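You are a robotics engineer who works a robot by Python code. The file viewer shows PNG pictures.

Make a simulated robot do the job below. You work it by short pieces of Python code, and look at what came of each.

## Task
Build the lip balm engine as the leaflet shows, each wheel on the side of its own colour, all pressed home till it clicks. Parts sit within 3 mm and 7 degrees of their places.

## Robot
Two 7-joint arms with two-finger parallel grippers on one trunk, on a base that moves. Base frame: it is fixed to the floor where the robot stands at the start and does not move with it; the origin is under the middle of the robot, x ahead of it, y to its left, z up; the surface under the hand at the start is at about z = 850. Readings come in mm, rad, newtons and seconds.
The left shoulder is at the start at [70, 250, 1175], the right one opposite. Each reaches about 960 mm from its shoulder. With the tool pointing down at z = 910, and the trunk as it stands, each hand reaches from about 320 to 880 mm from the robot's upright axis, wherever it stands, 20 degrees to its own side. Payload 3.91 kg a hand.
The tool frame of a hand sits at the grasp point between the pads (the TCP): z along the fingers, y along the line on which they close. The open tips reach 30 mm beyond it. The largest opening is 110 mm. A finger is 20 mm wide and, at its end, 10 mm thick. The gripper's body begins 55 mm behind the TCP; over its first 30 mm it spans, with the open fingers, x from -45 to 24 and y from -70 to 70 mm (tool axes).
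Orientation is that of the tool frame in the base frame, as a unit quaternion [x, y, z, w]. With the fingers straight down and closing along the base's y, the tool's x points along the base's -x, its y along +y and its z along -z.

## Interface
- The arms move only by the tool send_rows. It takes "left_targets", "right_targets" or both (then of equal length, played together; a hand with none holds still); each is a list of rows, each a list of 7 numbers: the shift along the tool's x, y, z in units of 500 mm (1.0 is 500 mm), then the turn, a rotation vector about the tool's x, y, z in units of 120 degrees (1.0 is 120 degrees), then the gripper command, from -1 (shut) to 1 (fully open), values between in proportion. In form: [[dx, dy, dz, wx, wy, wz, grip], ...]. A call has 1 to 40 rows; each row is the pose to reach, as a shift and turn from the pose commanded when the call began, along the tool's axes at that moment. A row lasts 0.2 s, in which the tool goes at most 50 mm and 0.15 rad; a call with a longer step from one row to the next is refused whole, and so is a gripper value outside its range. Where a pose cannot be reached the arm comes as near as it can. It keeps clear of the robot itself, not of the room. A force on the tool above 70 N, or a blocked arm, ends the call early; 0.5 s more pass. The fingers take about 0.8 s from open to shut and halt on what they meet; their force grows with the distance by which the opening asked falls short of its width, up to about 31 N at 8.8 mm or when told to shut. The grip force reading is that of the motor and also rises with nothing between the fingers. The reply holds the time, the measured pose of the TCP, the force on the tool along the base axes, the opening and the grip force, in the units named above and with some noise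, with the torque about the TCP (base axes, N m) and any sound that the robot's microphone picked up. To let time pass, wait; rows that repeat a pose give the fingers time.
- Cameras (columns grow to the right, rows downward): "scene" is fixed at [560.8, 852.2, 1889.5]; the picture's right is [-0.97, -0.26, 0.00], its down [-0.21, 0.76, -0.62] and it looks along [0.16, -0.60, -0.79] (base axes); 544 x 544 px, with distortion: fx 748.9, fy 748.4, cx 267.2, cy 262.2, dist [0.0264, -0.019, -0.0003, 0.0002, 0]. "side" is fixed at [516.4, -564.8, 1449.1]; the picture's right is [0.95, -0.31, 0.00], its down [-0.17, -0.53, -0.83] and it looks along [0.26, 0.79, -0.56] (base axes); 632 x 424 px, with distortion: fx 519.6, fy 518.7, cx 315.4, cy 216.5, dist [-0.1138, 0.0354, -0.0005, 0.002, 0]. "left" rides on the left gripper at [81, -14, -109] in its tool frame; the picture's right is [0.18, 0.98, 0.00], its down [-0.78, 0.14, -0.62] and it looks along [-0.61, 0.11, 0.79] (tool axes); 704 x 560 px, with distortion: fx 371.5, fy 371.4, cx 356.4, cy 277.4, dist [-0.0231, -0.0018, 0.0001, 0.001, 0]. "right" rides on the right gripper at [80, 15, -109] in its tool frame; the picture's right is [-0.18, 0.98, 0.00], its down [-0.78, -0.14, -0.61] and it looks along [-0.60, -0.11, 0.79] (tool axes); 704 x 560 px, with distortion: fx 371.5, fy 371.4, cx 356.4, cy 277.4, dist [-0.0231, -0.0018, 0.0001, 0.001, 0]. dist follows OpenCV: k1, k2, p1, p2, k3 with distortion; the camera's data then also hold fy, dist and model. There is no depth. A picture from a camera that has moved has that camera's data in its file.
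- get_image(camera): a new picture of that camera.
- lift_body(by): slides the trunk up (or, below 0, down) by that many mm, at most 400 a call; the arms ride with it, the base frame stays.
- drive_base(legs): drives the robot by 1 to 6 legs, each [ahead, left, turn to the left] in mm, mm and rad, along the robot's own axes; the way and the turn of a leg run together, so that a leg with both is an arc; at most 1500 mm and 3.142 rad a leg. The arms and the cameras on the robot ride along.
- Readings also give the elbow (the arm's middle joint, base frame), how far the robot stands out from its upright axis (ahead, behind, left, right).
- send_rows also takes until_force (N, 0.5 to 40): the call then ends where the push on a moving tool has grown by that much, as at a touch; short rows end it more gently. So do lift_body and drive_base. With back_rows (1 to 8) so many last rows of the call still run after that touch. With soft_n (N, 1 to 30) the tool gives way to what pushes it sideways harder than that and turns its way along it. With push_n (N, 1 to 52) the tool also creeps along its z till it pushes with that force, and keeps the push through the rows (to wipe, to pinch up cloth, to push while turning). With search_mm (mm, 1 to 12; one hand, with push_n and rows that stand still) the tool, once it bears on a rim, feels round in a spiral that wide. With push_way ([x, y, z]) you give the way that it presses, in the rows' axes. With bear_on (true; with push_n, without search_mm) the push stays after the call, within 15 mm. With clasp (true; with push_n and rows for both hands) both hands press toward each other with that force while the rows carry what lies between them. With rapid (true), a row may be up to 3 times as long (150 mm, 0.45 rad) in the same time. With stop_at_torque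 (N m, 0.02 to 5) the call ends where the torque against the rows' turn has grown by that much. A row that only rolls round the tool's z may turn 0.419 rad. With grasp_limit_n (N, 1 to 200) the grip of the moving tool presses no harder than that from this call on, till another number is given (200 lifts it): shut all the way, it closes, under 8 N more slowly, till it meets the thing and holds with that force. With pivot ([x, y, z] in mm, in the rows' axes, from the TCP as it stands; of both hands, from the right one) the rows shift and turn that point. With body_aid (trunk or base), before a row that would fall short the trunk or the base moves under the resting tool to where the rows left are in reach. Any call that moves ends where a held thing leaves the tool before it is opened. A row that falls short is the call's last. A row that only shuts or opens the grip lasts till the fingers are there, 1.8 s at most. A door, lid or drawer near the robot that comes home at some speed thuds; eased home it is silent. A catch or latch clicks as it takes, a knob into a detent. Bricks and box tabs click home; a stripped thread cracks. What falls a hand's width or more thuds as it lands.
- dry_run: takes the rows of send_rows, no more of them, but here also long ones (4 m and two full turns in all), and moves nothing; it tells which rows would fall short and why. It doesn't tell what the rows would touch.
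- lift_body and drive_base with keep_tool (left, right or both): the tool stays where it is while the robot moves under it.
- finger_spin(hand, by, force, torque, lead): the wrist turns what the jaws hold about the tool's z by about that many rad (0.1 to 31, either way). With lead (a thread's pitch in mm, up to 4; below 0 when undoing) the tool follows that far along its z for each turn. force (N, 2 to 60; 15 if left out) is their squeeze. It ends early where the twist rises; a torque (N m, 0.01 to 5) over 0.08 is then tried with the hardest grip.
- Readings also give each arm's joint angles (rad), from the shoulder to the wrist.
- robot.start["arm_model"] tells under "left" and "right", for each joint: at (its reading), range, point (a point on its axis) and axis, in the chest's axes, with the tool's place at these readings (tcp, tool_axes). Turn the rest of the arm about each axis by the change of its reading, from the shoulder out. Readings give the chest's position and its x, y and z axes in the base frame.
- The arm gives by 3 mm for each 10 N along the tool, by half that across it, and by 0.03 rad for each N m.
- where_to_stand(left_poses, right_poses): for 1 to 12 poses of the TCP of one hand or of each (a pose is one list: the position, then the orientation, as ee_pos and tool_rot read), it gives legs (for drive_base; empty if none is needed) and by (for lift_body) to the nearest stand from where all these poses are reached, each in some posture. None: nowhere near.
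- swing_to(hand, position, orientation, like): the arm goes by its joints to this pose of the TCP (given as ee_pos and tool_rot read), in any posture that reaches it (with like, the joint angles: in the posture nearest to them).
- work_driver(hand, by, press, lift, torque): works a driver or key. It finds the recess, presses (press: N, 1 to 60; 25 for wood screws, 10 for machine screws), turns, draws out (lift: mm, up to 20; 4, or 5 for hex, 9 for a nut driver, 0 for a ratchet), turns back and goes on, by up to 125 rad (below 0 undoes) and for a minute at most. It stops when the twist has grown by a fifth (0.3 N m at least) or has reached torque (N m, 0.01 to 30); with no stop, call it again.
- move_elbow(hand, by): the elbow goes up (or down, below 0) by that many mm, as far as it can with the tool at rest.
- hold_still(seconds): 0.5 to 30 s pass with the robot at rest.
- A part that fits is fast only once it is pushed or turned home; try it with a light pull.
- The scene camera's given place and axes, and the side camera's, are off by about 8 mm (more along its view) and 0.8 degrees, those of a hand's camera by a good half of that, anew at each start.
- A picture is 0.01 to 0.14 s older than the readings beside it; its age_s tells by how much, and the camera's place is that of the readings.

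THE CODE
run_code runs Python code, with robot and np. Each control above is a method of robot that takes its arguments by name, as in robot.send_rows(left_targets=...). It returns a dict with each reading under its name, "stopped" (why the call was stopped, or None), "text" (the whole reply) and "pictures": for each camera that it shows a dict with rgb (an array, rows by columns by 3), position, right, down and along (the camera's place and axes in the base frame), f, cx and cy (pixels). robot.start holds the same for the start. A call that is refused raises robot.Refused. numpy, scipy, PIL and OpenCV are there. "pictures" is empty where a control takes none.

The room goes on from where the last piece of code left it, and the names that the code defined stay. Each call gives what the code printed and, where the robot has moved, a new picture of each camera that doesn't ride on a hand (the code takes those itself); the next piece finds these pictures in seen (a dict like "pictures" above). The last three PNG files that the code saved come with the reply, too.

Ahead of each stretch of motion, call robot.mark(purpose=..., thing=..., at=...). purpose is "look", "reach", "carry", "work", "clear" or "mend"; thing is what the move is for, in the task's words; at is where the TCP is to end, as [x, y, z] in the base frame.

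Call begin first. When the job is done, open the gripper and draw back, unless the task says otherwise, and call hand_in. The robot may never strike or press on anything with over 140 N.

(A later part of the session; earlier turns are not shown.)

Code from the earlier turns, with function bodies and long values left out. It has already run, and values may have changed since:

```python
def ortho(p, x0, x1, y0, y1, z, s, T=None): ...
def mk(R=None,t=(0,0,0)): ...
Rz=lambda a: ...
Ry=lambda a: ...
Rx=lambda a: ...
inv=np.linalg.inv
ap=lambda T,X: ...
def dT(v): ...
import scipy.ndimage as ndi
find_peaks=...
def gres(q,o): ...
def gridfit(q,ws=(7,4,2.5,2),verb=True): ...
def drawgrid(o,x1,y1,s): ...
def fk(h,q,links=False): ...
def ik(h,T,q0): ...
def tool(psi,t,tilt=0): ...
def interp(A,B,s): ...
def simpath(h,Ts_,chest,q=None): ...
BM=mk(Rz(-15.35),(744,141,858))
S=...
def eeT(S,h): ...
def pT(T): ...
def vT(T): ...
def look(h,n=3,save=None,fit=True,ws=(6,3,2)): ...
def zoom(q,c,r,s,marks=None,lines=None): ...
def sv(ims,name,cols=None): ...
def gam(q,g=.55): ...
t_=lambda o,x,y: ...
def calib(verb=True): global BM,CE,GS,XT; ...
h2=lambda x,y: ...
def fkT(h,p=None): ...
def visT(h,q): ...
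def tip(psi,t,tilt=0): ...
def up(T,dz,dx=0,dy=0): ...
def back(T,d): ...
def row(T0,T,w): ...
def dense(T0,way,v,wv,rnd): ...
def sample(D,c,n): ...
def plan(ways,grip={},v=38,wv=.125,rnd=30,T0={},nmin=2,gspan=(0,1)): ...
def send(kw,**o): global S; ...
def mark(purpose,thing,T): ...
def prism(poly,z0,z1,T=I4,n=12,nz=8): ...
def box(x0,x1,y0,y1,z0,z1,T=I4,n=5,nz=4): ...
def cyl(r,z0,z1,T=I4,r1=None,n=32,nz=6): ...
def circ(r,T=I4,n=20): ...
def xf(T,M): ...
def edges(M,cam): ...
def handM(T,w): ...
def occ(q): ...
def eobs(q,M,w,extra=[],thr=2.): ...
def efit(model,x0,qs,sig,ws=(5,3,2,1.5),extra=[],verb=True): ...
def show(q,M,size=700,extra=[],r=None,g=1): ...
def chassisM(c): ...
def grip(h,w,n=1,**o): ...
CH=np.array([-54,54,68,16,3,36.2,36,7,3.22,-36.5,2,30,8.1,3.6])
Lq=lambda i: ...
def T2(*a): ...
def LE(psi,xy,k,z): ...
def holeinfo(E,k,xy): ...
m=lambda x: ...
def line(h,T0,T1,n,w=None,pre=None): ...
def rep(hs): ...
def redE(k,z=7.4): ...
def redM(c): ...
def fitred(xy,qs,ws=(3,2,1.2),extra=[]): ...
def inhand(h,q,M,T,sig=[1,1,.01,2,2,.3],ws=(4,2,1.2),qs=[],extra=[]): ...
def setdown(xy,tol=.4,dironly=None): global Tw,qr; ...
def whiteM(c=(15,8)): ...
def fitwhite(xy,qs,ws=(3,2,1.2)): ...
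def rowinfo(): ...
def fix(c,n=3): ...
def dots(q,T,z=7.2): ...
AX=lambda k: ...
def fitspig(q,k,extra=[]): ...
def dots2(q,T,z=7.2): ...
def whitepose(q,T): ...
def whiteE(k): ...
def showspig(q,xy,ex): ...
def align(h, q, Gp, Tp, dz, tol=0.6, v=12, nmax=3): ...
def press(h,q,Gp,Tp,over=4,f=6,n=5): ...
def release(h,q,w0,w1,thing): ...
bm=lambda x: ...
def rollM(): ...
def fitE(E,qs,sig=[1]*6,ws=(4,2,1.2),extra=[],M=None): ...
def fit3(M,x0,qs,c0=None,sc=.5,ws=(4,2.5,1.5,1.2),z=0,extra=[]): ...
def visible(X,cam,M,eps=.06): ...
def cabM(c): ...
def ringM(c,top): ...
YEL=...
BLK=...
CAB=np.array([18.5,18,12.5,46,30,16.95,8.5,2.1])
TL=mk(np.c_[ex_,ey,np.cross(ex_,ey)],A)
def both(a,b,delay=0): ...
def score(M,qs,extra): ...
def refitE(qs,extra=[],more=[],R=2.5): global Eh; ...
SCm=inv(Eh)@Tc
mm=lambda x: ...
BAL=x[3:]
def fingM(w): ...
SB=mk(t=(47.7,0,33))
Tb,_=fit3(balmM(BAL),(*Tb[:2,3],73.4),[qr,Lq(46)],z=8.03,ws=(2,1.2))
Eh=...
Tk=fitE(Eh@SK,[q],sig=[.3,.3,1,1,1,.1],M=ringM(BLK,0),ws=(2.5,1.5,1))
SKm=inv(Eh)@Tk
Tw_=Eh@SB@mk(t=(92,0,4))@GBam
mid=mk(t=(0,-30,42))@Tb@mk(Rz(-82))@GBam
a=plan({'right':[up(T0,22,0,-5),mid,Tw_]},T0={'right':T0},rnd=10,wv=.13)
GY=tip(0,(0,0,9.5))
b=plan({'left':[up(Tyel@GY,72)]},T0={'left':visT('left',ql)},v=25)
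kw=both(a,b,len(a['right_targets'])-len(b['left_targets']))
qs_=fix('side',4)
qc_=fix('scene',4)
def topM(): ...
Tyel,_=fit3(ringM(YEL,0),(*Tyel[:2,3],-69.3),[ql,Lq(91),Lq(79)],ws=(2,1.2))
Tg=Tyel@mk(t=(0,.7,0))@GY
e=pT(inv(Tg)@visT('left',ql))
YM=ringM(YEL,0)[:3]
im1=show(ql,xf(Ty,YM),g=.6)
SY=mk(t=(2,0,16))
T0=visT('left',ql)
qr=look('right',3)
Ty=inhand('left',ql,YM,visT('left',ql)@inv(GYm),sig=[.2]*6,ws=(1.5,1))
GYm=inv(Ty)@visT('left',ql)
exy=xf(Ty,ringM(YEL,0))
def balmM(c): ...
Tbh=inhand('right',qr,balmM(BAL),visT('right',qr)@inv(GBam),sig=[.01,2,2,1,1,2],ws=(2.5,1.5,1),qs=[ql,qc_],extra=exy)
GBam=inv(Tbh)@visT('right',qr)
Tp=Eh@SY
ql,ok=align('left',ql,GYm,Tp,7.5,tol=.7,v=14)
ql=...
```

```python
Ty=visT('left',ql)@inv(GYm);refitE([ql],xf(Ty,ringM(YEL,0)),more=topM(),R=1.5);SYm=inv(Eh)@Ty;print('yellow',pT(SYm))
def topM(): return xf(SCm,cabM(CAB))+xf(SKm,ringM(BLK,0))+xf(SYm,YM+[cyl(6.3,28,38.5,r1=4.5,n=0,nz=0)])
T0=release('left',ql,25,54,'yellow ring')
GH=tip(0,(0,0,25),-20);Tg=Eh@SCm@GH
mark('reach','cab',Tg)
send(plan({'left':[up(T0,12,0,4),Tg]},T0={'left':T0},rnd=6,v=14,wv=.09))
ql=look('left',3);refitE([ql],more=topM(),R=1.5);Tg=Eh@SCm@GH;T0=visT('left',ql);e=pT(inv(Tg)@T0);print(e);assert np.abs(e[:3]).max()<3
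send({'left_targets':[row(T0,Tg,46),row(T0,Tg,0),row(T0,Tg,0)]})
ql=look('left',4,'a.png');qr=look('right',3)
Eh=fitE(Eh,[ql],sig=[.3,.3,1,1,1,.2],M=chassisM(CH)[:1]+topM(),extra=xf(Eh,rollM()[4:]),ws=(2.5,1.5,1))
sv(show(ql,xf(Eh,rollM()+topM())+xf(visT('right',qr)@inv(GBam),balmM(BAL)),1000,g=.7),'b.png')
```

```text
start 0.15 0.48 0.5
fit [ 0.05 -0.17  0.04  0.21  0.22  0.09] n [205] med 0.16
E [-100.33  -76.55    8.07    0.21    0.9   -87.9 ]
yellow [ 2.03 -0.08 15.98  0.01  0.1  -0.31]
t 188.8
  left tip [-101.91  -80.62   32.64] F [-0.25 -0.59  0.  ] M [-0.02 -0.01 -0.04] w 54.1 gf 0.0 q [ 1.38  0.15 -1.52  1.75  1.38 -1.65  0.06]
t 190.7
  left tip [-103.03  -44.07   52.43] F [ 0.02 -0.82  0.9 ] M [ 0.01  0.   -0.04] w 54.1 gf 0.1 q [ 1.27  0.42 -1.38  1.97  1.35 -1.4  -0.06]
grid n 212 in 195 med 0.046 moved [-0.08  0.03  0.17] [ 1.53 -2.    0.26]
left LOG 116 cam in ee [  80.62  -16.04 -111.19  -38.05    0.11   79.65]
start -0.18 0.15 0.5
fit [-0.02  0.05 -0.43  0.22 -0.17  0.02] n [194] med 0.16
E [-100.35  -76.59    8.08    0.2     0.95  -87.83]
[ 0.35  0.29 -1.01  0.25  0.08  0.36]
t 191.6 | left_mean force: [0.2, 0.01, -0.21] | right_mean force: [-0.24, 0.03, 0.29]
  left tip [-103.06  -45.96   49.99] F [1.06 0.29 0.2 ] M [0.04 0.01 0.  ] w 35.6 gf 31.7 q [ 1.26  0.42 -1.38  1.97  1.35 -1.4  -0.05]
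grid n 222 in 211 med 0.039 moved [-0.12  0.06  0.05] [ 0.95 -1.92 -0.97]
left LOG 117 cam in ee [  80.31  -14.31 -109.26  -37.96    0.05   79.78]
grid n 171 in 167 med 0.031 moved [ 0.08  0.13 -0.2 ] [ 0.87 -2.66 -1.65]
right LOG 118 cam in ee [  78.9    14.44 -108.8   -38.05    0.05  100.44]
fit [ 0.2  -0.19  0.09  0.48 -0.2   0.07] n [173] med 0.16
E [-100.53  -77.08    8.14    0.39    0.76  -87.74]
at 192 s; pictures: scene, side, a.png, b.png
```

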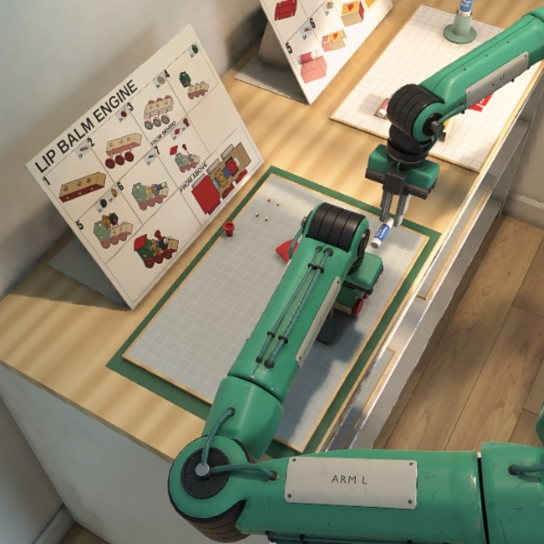

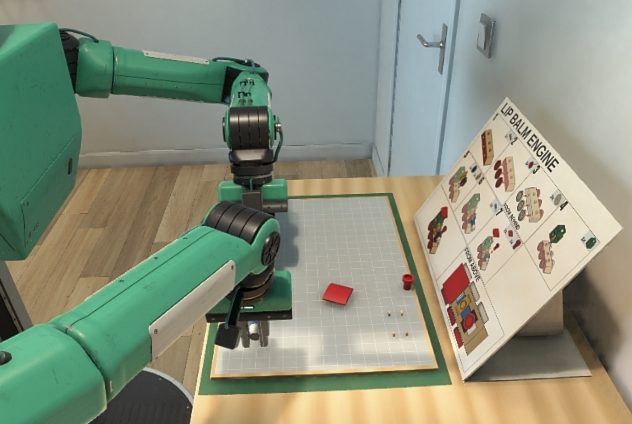

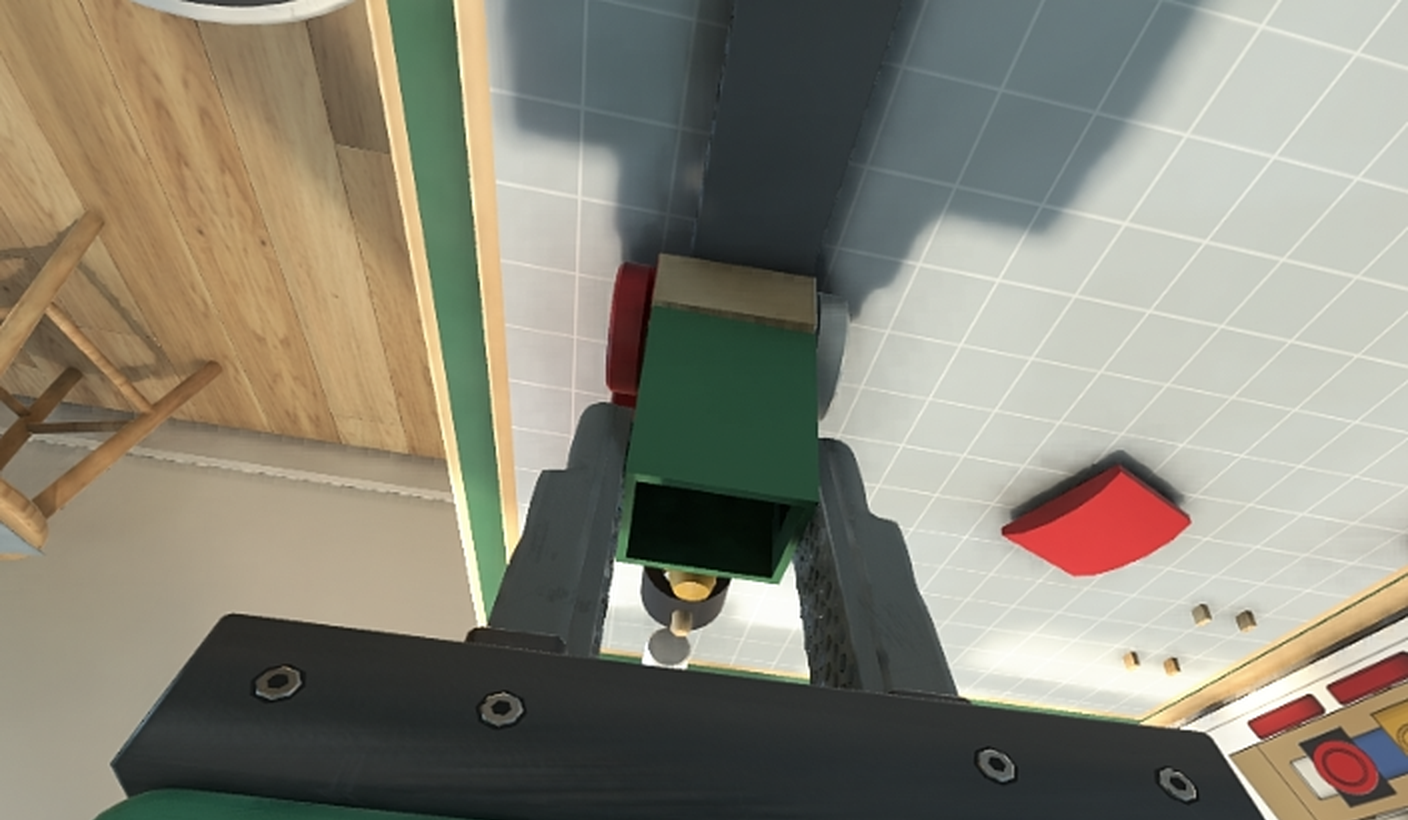

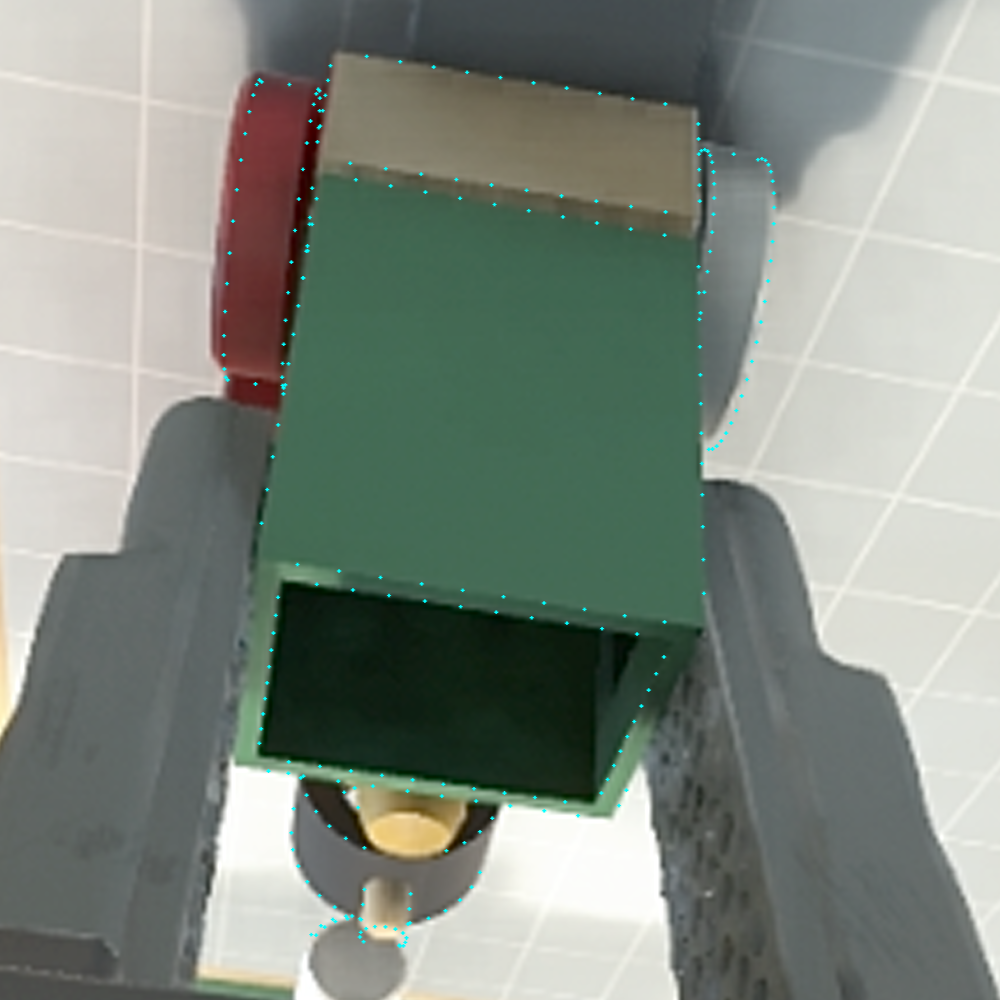

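```python
x=efit(lambda x:xf(Eh@mk(t=(0,*x))@SKm,ringM(BLK,0)[:3]),[0,0],[ql],[1,1],ws=(1.5,1),extra=xf(Eh,topM()))
qq={k:v for k,v in ql.items() if k!='i'};Tbh=visT('right',qr)@inv(GBam)
x2=efit(lambda x:xf(Tbh@mk(t=(0,*x)),balmM(BAL)[4:]),[0,0],[qq],[1,1],ws=(1.5,1),extra=xf(Eh,topM()))
SB=mk(t=(47.7,-.22,33.0));GEl=inv(Eh)@visT('left',ql)
def BP(d): return Eh@SB@mk(t=(d,0,0))@GBam
def binfo():
    global ql,qr,Eh
    ql=look('left',2);qr=look('right',3);Eh=visT('left',ql)@inv(GEl)
    D=inv(Eh@SB)@visT('right',qr)@inv(GBam);b=ap(D,[-67,0,0]);print('cap',D[:3,3],'base',b+[47.7,0,0]);return b
T0=visT('right',qr)
print(robot.dry_run(**line('right',T0,BP(-3),8))['text'])
mark('carry','lip balm',BP(0))
send(plan({'right':[BP(70),BP(61.3)]},T0={'right':T0},v=10,rnd=4))
b=binfo()
```

```text
fit [0.06 0.19] n [26] med 0.11
fit [ 0.33 -0.15] n [20] med 0.18
every row is in reach
t 193.0
  right tip [ -94.97 -186.98   33.08] F [ 0.16 -0.58 -0.2 ] M [-0.02 -0.01 -0.02] w 14.6 gf 30.6 q [ 1.59  0.93 -1.77  2.12 -1.58  1.23  2.7 ]
grid n 223 in 214 med 0.041 moved [-0.02 -0.02  0.1 ] [ 2.09 -1.35 -1.14]
left LOG 119 cam in ee [  80.52  -15.41 -108.72  -38.08    0.05   79.61]
grid n 205 in 203 med 0.032 moved [ 0.03  0.07 -0.02] [ 1.09 -0.93 -1.44]
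right LOG 120 cam in ee [  80.62   14.14 -108.95  -37.99    0.05  100.12]
cap [60.98 -0.52 -0.56] base [41.68 -0.6  -0.86]
at 193 s; pictures: scene, side
```

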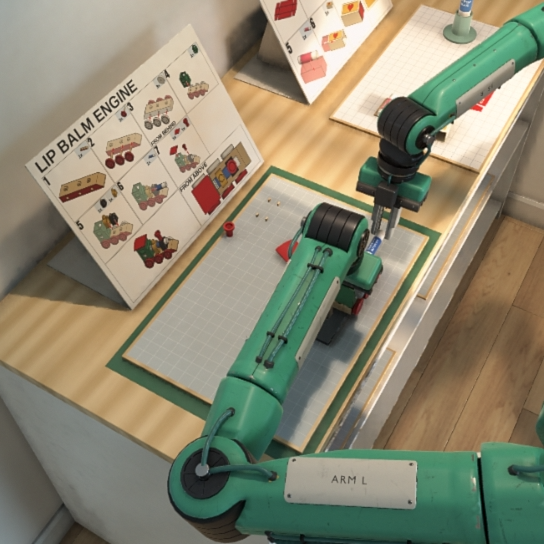

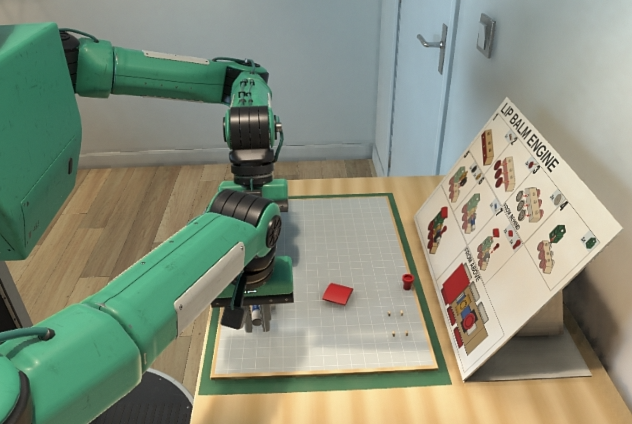

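```python
mark('work','lip balm',BP(0))
T0=visT('right',qr)
send(line('right',T0,BP(31),10,pre=BP(60.3)),until_force=3.5)
b=binfo()
Tbh=inhand('right',qr,balmM(BAL),visT('right',qr)@inv(GBam),sig=[.01,2,2,.3,.3,.3],ws=(2,1.2),extra=xf(Eh,topM()))
sv(show(qr,xf(Eh,rollM()+topM())+xf(Tbh,balmM(BAL)),900,g=.7),'a.png')
```

```text
t 195.7
  right tip [ -94.98 -156.02   34.96] F [-0.09 -0.44 -0.6 ] M [-0.03  0.01  0.  ] w 14.6 gf 31.3 q [ 1.58  0.86 -1.76  2.11 -1.58  1.23  2.76]
grid n 218 in 210 med 0.037 moved [-0.03 -0.02  0.1 ] [ 2.06 -1.3  -1.25]
left LOG 121 cam in ee [  80.53  -15.51 -108.62  -38.11    0.1    79.6 ]
grid n 219 in 215 med 0.033 moved [ 0.05  0.05 -0.09] [ 1.23 -2.06 -2.1 ]
right LOG 122 cam in ee [  78.33   13.24 -108.36  -37.86   -0.05  100.31]
cap [31.52  0.41  0.31] base [12.22  0.35  0.56]
fit [-0.    1.03 -0.47  0.11  0.14  0.04] n [45] med 0.14
part [ -96.72 -156.36   40.72    0.14    1.93  -88.13] in hand [  -3.61   -0.08   24.64 -179.55    9.31    0.66]
at 196 s; pictures: scene, side, a.png
```

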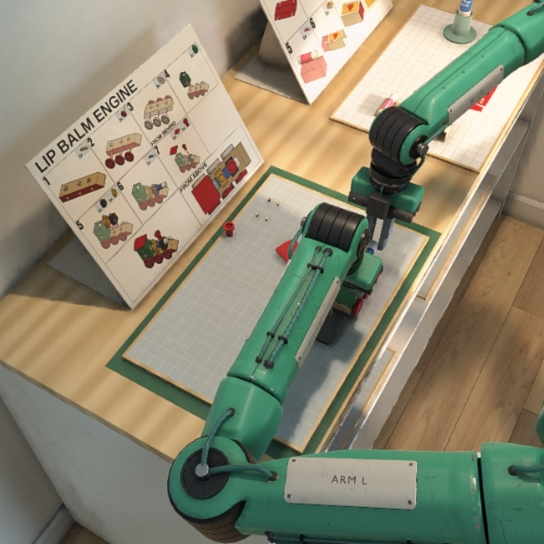

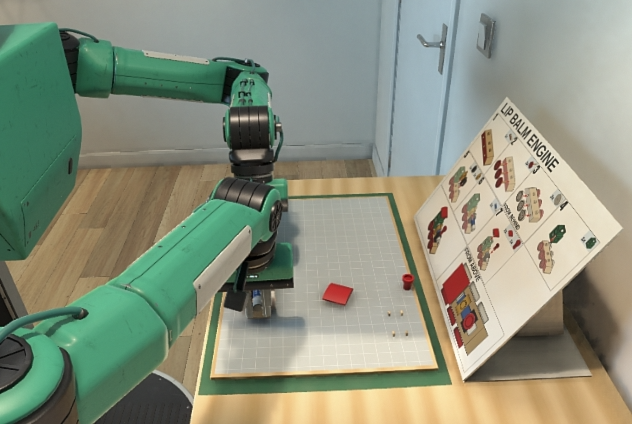

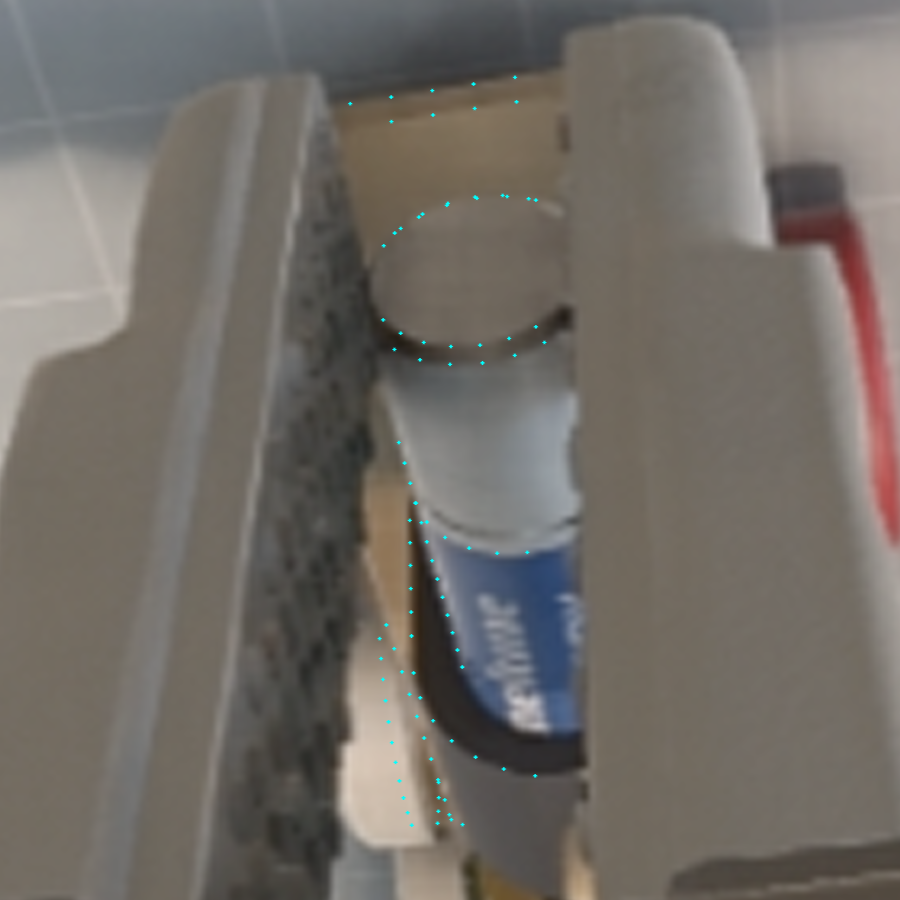

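```python
T0=visT('right',qr)
send(line('right',T0,BP(-5),13,pre=BP(29.5)),until_force=8)
b=binfo()
Tbh=inhand('right',qr,balmM(BAL),visT('right',qr)@inv(GBam),sig=[.01,.2,.2,1,.3,.3],ws=(2.5,1.2),extra=xf(Eh,topM()));print('balm in engine',pT(inv(Eh)@Tbh))
sv(show(qr,xf(Eh,rollM()+topM())+xf(Tbh,balmM(BAL)),900,g=.7),'a.png')
```

```text
t 199.3 | stopped in row 14 (right hand): the force on the tool changed by as much as was asked; the commanded pose now lies on the row's line, as far along as the tool got
  right tip [ -96.43 -122.47   34.53] F [ 0.27 -0.24  0.1 ] M [-0.03 -0.02  0.  ] w 14.6 gf 30.5 q [ 1.59  0.77 -1.77  2.1  -1.61  1.22  2.85]
grid n 218 in 207 med 0.044 moved [-0.04 -0.06  0.11] [ 2.09 -0.7  -2.19]
left LOG 123 cam in ee [  80.65  -14.73 -108.77  -37.95   -0.04   79.69]
grid n 226 in 221 med 0.046 moved [ 0.05  0.07 -0.05] [ 1.82 -1.2  -2.15]
right LOG 124 cam in ee [  79.48   13.6  -108.91  -37.95    0.    100.2 ]
cap [-0.97 -0.24  0.61] base [-20.27  -0.19   0.23]
fit [ 0.    0.05 -0.02  0.07  0.11 -0.06] n [26] med 0.12
part [ -98.82 -122.16   40.85    0.76    0.8   -87.71] in hand [  -3.63   -0.05   24.75 -179.62   10.28    0.22]
balm in engine [46.79 -0.34 33.55  0.48 -0.27 -0.06]
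at 199 s; pictures: scene, side, a.png
```

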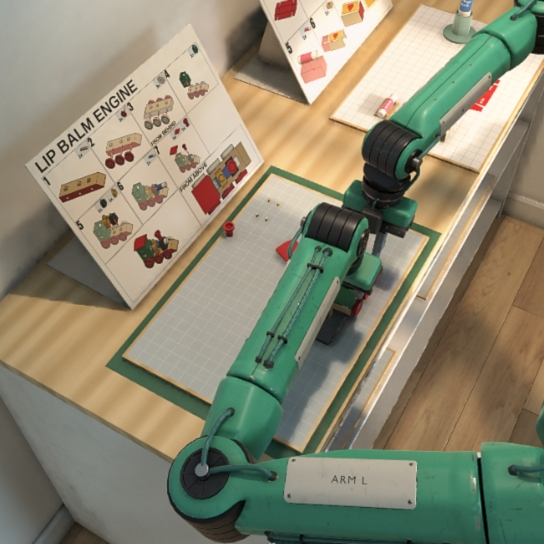

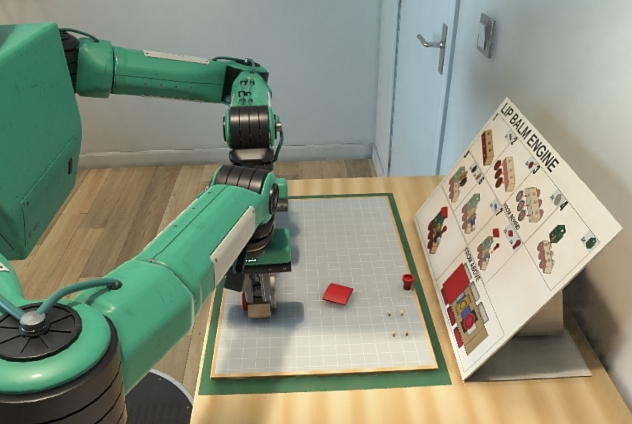

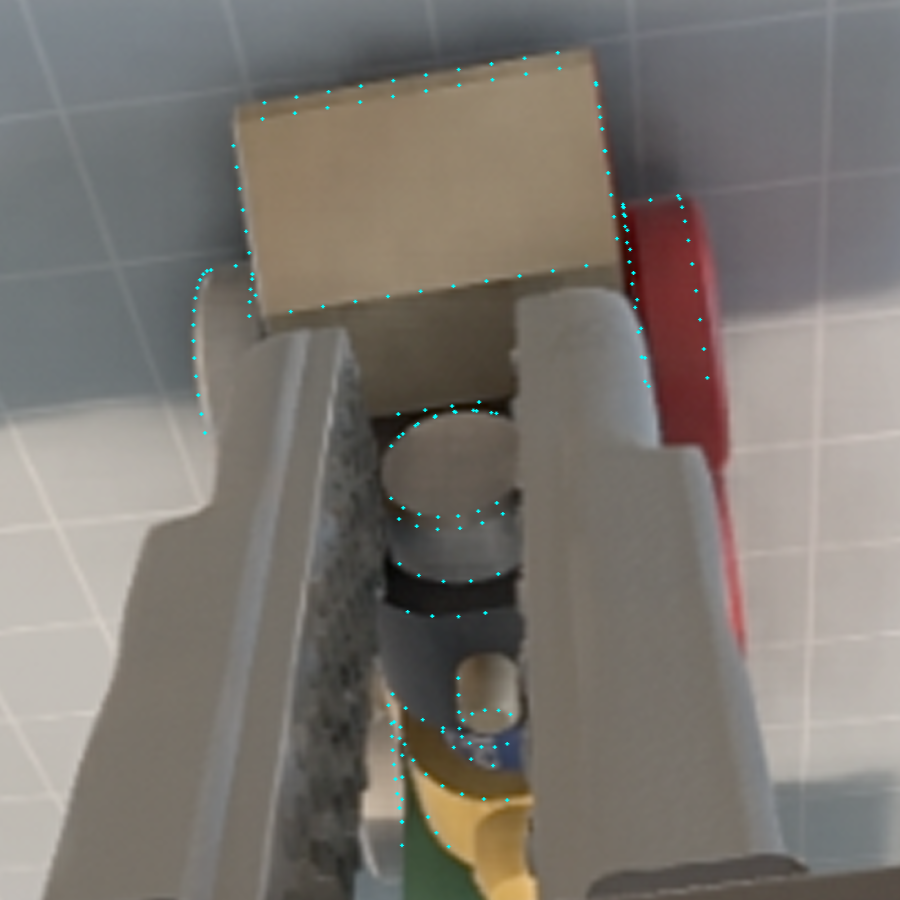

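```python
o=ortho(Lq(90),15,75,15,165,0,10,TL);sv(o,'a.png')
g=o.astype(float)
for r0,r1 in[(280,320),(160,180),(430,450)]:
    pr=g[r0:r1].mean(0).mean(1);d=-ndi.gaussian_filter1d(pr,2,order=2)*-1
    pk,_=find_peaks(d,height=.8);print(r0,pk)
E2=fitE(Eh,[ql,qr],sig=[.3,.3,1,1,1,.2],M=chassisM(CH)[:1]+[m_ for m_ in topM() if m_['k']!='c'],extra=xf(Eh,rollM()[4:])+xf(Tbh,balmM(BAL)),ws=(2,1.2,1))
print(pT(inv(E2)@Tbh),ap(inv(E2)@visT('right',qr),[[-10,8,30],[-10,-8,30]]))
```

```text
280 [ 278  296  333  361  424  442  458  573  591  607  749 1003 1088 1103 1187]
160 [ 277  296  425  605  762  985 1186]
430 [ 277  296  426  606  764  987 1188 1366]
fit [ 0.   -0.04 -0.04  0.03 -0.02  0.04] n [174, 89] med 0.17
E [-100.28  -74.79    8.22    0.28    1.03  -87.69]
[46.79 -0.29 33.48  0.48 -0.23 -0.02] [[39.63 -8.35 29.4 ]
 [39.58  7.65 29.44]]
at 199 s; pictures: a.png
```

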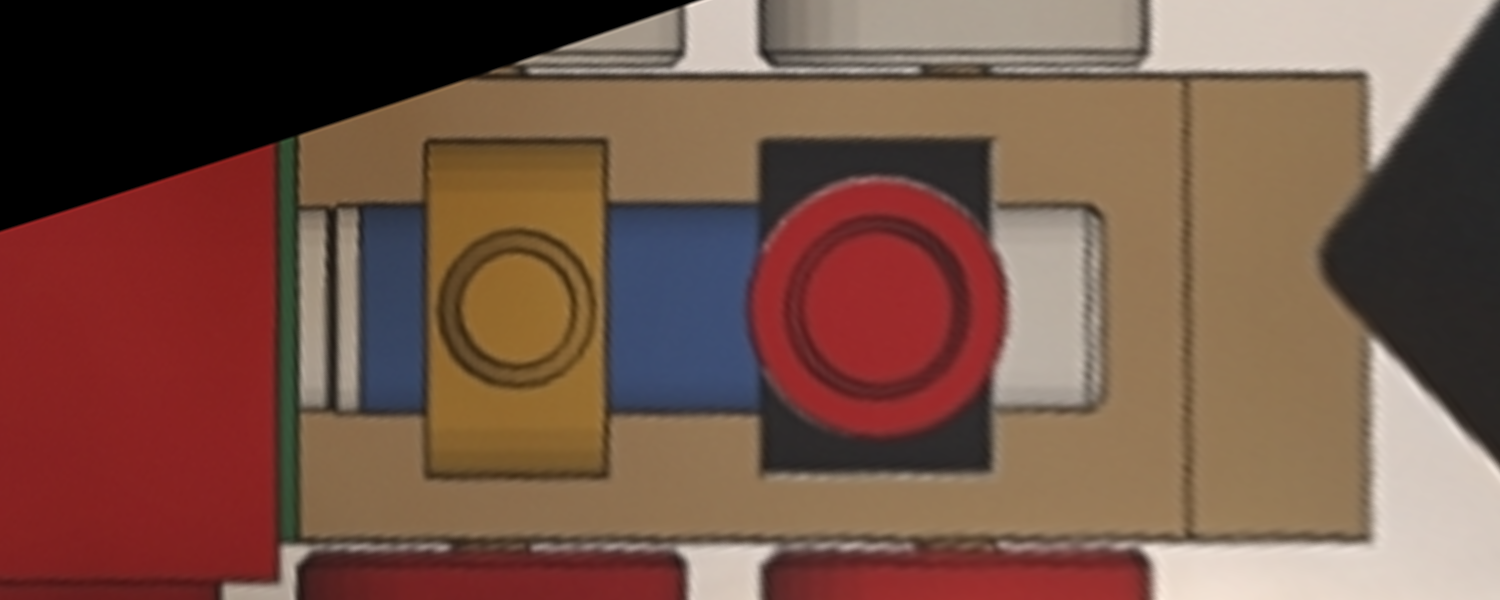

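```python
Eh=E2;GEl=inv(Eh)@visT('left',ql);T0=visT('right',qr);d=-Eh[:3,0]
send(line('right',T0,mk(t=d*9+[0,0,-.3])@T0,6),until_force=17)
print(np.array(S['left_ft_force'])@BM[:3,:3])
b=binfo()
Tbh=inhand('right',qr,balmM(BAL),visT('right',qr)@inv(GBam),sig=[.01,.2,.2,1,.3,.3],ws=(2.5,1.2),extra=xf(Eh,topM()));print('balm in engine',pT(inv(Eh)@Tbh))
```

```text
t 200.8
  right tip [ -98.06 -118.81   34.51] F [  0.14 -14.07  -1.1 ] M [-0.25  0.04 -0.03] w 14.6 gf 30.9 q [ 1.59  0.76 -1.77  2.1  -1.61  1.23  2.87]
[-0.7  13.81  1.7 ]
grid n 200 in 190 med 0.039 moved [-0.03  0.01  0.11] [ 0.1  -1.58 -0.75]
left LOG 125 cam in ee [  81.37  -14.36 -110.51  -37.93    0.08   79.69]
grid n 217 in 214 med 0.042 moved [-0.02  0.09 -0.1 ] [ 0.26 -1.   -1.12]
right LOG 126 cam in ee [  80.02   15.55 -109.56  -37.92   -0.02  100.39]
cap [-1.11 -0.62  0.61] base [-20.38  -0.13  -1.25]
fit [ 0.    0.1  -0.01  0.05  0.05 -0.12] n [25] med 0.35
part [ -98.89 -117.56   40.34    0.67    0.22  -87.99] in hand [  -3.64    0.01   24.81 -179.62   10.24    0.21]
balm in engine [46.65 -0.79 33.5   0.5  -1.5  -0.44]
at 201 s; pictures: scene, side
```

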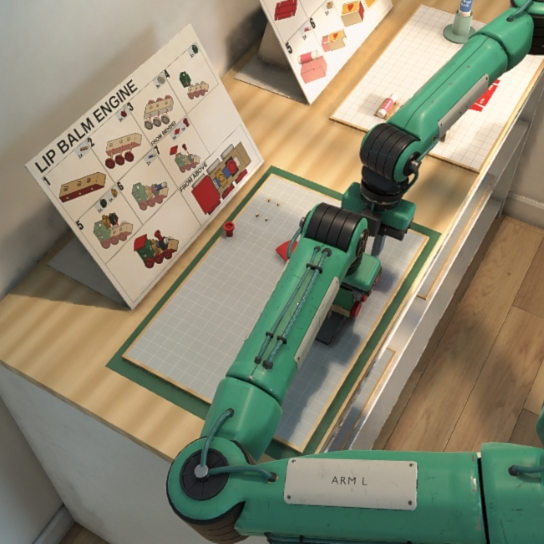

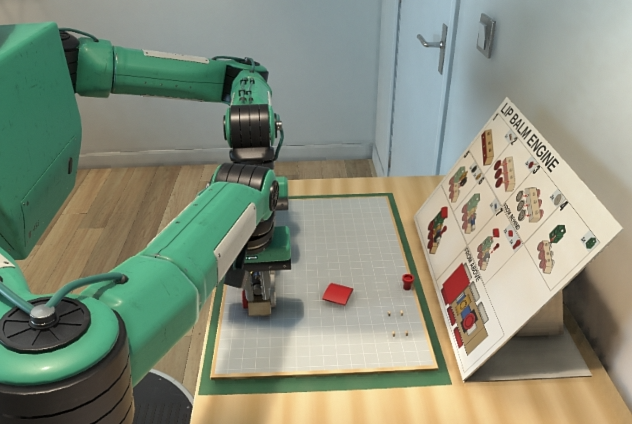

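```python
T0=visT('right',qr)
send(line('right',T0,mk(t=-d*9)@T0,2))
b=binfo();T0=visT('right',qr)
send(line('right',T0,BP(9),5),until_force=3)
b=binfo()
```

```text
t 201.6
  right tip [ -97.28 -121.78   34.37] F [-0.42 -1.88 -0.6 ] M [-0.11 -0.03 -0.03] w 14.6 gf 30.8 q [ 1.58  0.77 -1.76  2.1  -1.61  1.22  2.85]
grid n 195 in 185 med 0.042 moved [-0.03  0.07  0.03] [ 1.89 -0.72 -2.12]
left LOG 127 cam in ee [  79.42  -14.98 -107.76  -38.01   -0.01   79.84]
grid n 219 in 218 med 0.04 moved [ 0.02  0.08 -0.18] [ 0.98 -2.05 -1.98]
right LOG 128 cam in ee [  79.24   14.84 -110.32  -37.97    0.11  100.37]
cap [-1.08 -0.27 -0.47] base [-20.38  -0.21  -0.96]
t 203.1
  right tip [ -96.76 -132.03   34.92] F [-0.26  0.55 -0.3 ] M [-0.01  0.04  0.01] w 14.6 gf 30.8 q [ 1.58  0.8  -1.76  2.1  -1.6   1.22  2.82]
grid n 216 in 207 med 0.04 moved [-0.03  0.07  0.03] [ 1.8  -0.65 -2.02]
left LOG 129 cam in ee [  79.56  -14.78 -107.76  -37.99   -0.09   79.82]
grid n 222 in 218 med 0.04 moved [ 0.08  0.05 -0.17] [ 0.75 -1.81 -1.92]
right LOG 130 cam in ee [  79.09   14.41 -109.42  -38.09    0.22  100.29]
cap [8.96 0.14 0.42] base [-10.34   0.12   0.64]
at 203 s; pictures: scene, side
```

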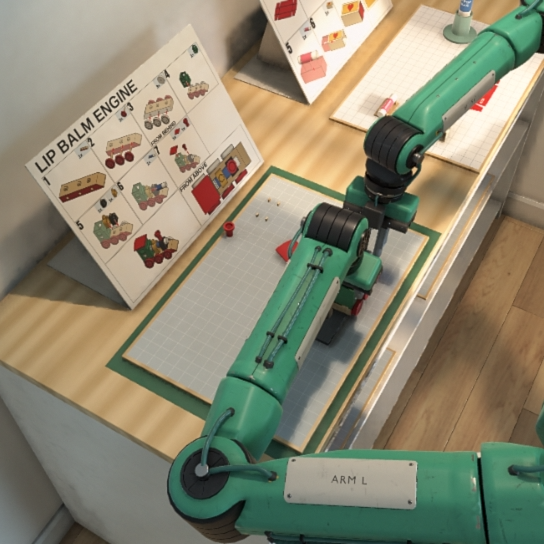

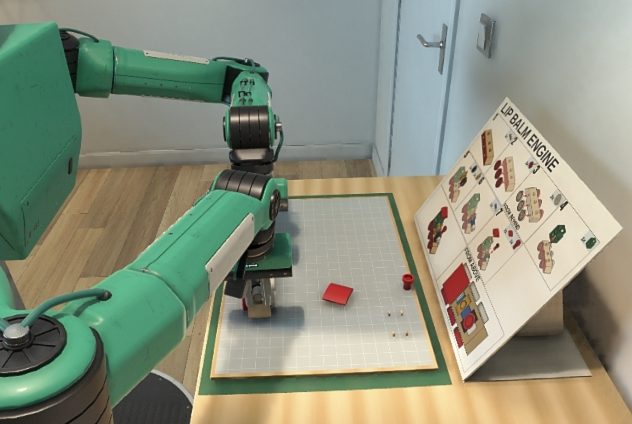

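```python
SB=mk(t=(47.7,-.35,32.8))
T0=visT('right',qr)
send(line('right',T0,BP(-9),9,pre=BP(7.5)),until_force=11)
b=binfo();print(np.array(S['left_ft_force'])@BM[:3,:3])
```

```text
t 205.8 | stopped in row 10 (right hand): the force on the tool changed by as much as was asked; the commanded pose now lies on the row's line, as far along as the tool got
  right tip [ -98.74 -118.24   34.01] F [ 0.53 -0.79 -0.8 ] M [-0.1  -0.02 -0.08] w 14.6 gf 31.5 q [ 1.58  0.77 -1.75  2.09 -1.6   1.23  2.85]
grid n 219 in 209 med 0.037 moved [ 0.05 -0.    0.12] [ 0.95 -0.54 -1.84]
left LOG 131 cam in ee [  80.55  -15.16 -108.82  -38.1     0.01   79.66]
grid n 213 in 212 med 0.043 moved [-0.    0.11 -0.08] [-0.11 -2.05 -2.81]
right LOG 132 cam in ee [  79.42   14.76 -108.37  -37.89    0.07  100.38]
cap [-1.04 -0.5   0.51] base [-20.34  -0.47  -0.3 ]
[-0.78  1.34  1.  ]
at 206 s; pictures: scene, side
```

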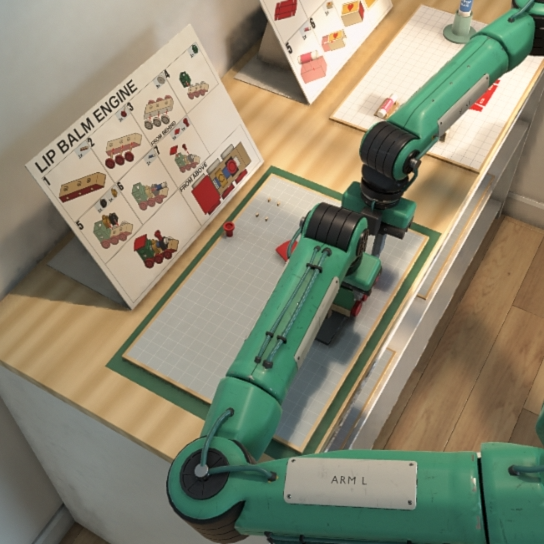

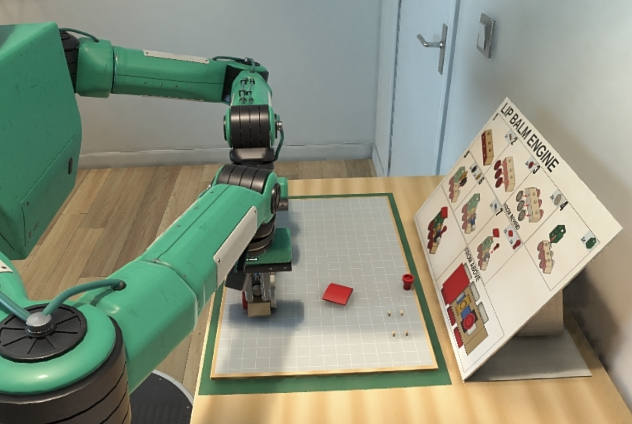

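```python
def roofM(c):
    l,w,z0,ze,zt=c
    ys=np.linspace(w,-w,13);poly=[(-w,z0),(w,z0)]+[(y,ze+(zt-ze)*(1-(y/w)**2)) for y in ys]
    return [prism(poly,-l,l,mk(Rz(90)@Rx(90)),n=[14,0]+[1]*12+[0],nz=[10,10,10]+[0]*11+[10])]
Trf,RFc=fit3(roofM,(31,-94,-24.3),[Lq(i) for i in(7,13,19,49,82,85,90,99,117)],(20,21,5,7,12),ws=(3,2,1.5,1))
def funM(c):
    rb,zb,rt,zr,H,ri=c
    return [cyl(rb,0,zb,n=16,nz=5),cyl(rb,zb,zr,r1=rt,n=0,nz=4),cyl(rt,zr,H,n=32,nz=1),circ(ri,mk(t=(0,0,H)),24)]
Tfn,FUN=fit3(funM,(151,-79,0),[Lq(i) for i in(42,45,58,62,77,91,108,2)],(6.5,12,10,22,26,6.7),ws=(3,2,1.5,1))
sv([show(Lq(i),xf(Trf,roofM(RFc)),480,g=.6) for i in(13,85,117)]+[show(Lq(i),xf(Tfn,funM(FUN)),480,g=.6) for i in(42,62,91)],'a.png',3)
```

```text
fit [ 31.26 -93.93 -24.59  20.03  21.02   5.86   8.91  13.64] n [56, 67, 56, 58, 64, 49, 67, 58, 67] med 0.11
fit [151.1  -78.09  -0.01   6.4   12.1   10.    23.9   23.92   6.91] n [111, 15, 98, 115, 10, 97, 18, 120] med 0.12
at 206 s; pictures: a.png
```

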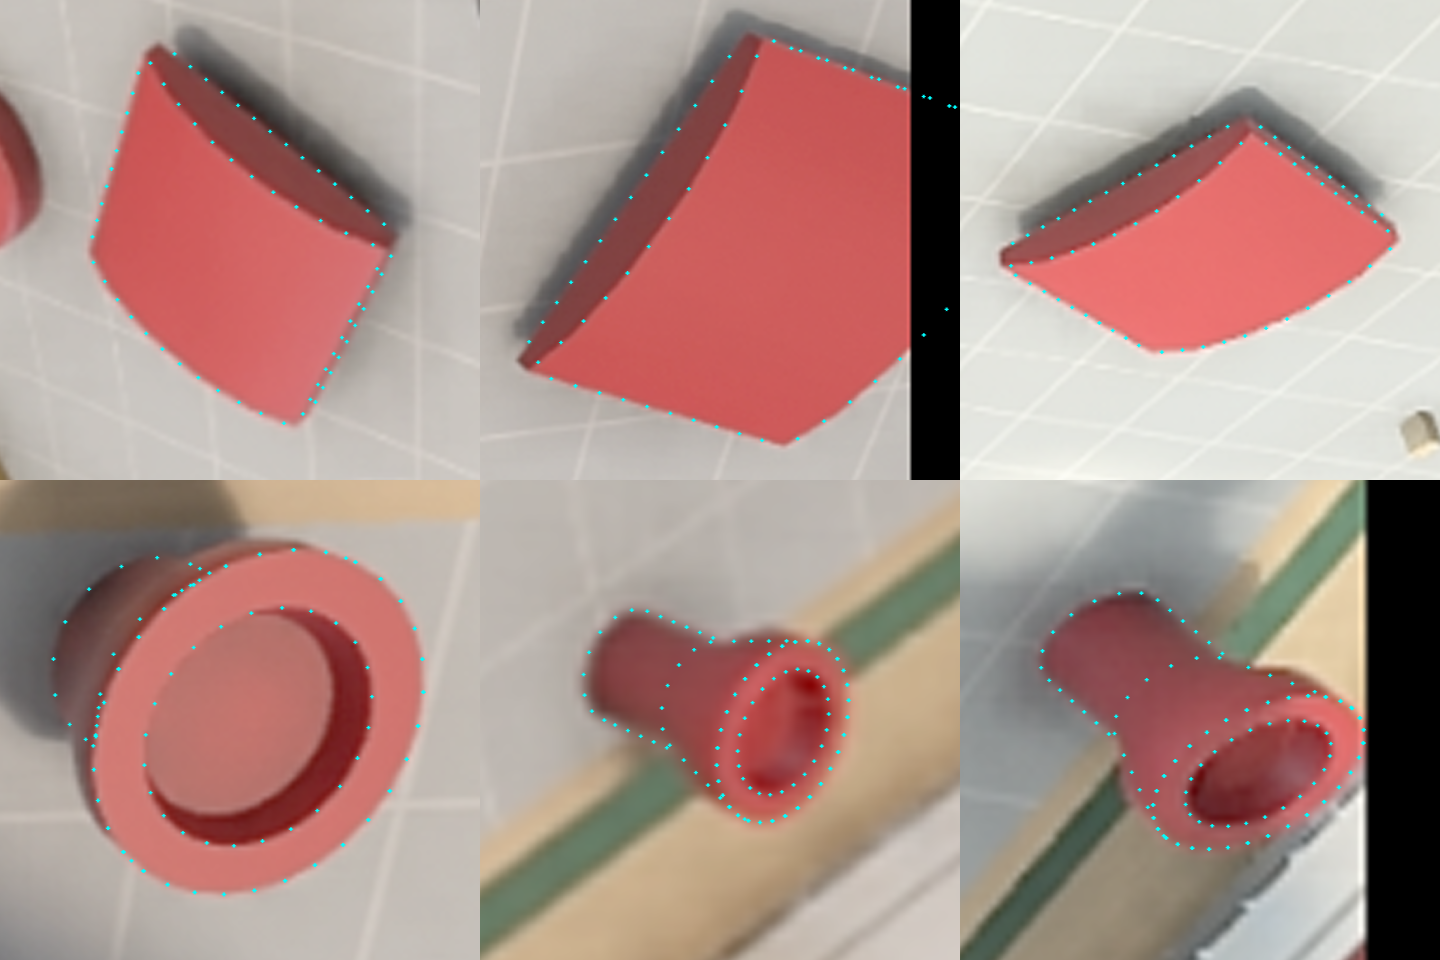

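```python
Tfn,FUN=fit3(funM,(151.1,-78.1,0),[Lq(i) for i in(42,45,58,62,77,91,108,2)],(6.3,12.5,10,20,24,6.9),ws=(1.2,1))
T0r=release('right',qr,15,34,'lip balm')
T0l=release('left',ql,36,54,'cab')
GRf=tip(-90,(0,0,3));RW2=tip(-255,(100,-235,75))
mark('reach','roof',Trf@GRf)
a=plan({'right':[up(T0r,14,0,-24),RW2]},T0={'right':T0r},rnd=12,v=30)
b=plan({'left':[up(T0l,42,0,8),up(Trf@GRf,72),up(Trf@GRf,40)]},T0={'left':T0l},rnd=16,v=26)
kw=both(a,b,1);print(robot.dry_run(**kw)['text']);send(kw)
ql=look('left',3,'a.png');qr=look('right',2,'b.png')
Trf,_=fit3(roofM(RFc),(*Trf[:2,3],-24.6),[ql,qr],ws=(2,1.2))
sv([zoom(fix('side'),(258,285),45,8),zoom(fix('scene'),(355,280),45,8)],'c.png')
```

```text
fit [151.12 -78.06  -0.01   6.42  12.64  10.    19.05  23.95   6.91] n [78, 24, 79, 101, 13, 94, 16, 101] med 0.12
t 206.9
  right tip [ -97.67 -118.32   35.78] F [-0.61  0.35  0.1 ] M [-0.01  0.03 -0.01] w 33.7 gf 0.1 q [ 1.58  0.76 -1.75  2.09 -1.59  1.23  2.85]
t 207.9
  left tip [-102.59  -41.22   49.37] F [0.49 0.86 0.5 ] M [ 0.02 -0.01  0.04] w 53.8 gf 0.0 q [ 1.27  0.42 -1.38  1.97  1.36 -1.41 -0.06]
every row is in reach
t 211.5
  right tip [ 102.43 -232.67   76.94] F [0.82 0.02 0.7 ] M [-0.01  0.01  0.03] w 33.7 gf 0.1 q [ 1.66  0.66 -1.74  1.45 -1.49  1.46  2.1 ]
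  left tip [ 30.31 -93.9   43.52] F [ 0.55 -0.47  0.  ] M [0.04 0.   0.  ] w 53.8 gf 0.0 q [ 1.43  0.06 -1.49  1.32  1.41 -1.6  -0.74]
grid n 207 in 176 med 0.046 moved [-0.05  0.06  0.11] [ 1.24 -0.77 -1.65]
left LOG 133 cam in ee [  80.51  -15.1  -109.37  -37.97    0.11   79.75]
grid n 168 in 164 med 0.053 moved [-0.01  0.1  -0.06] [ 1.83 -1.8  -0.43]
right LOG 134 cam in ee [  80.08   13.65 -109.89  -37.91    0.02  100.22]
fit [ 31.24 -93.95 -24.54] n [48, 0] med 0.1
at 212 s; pictures: scene, side, a.png, b.png, c.png
```

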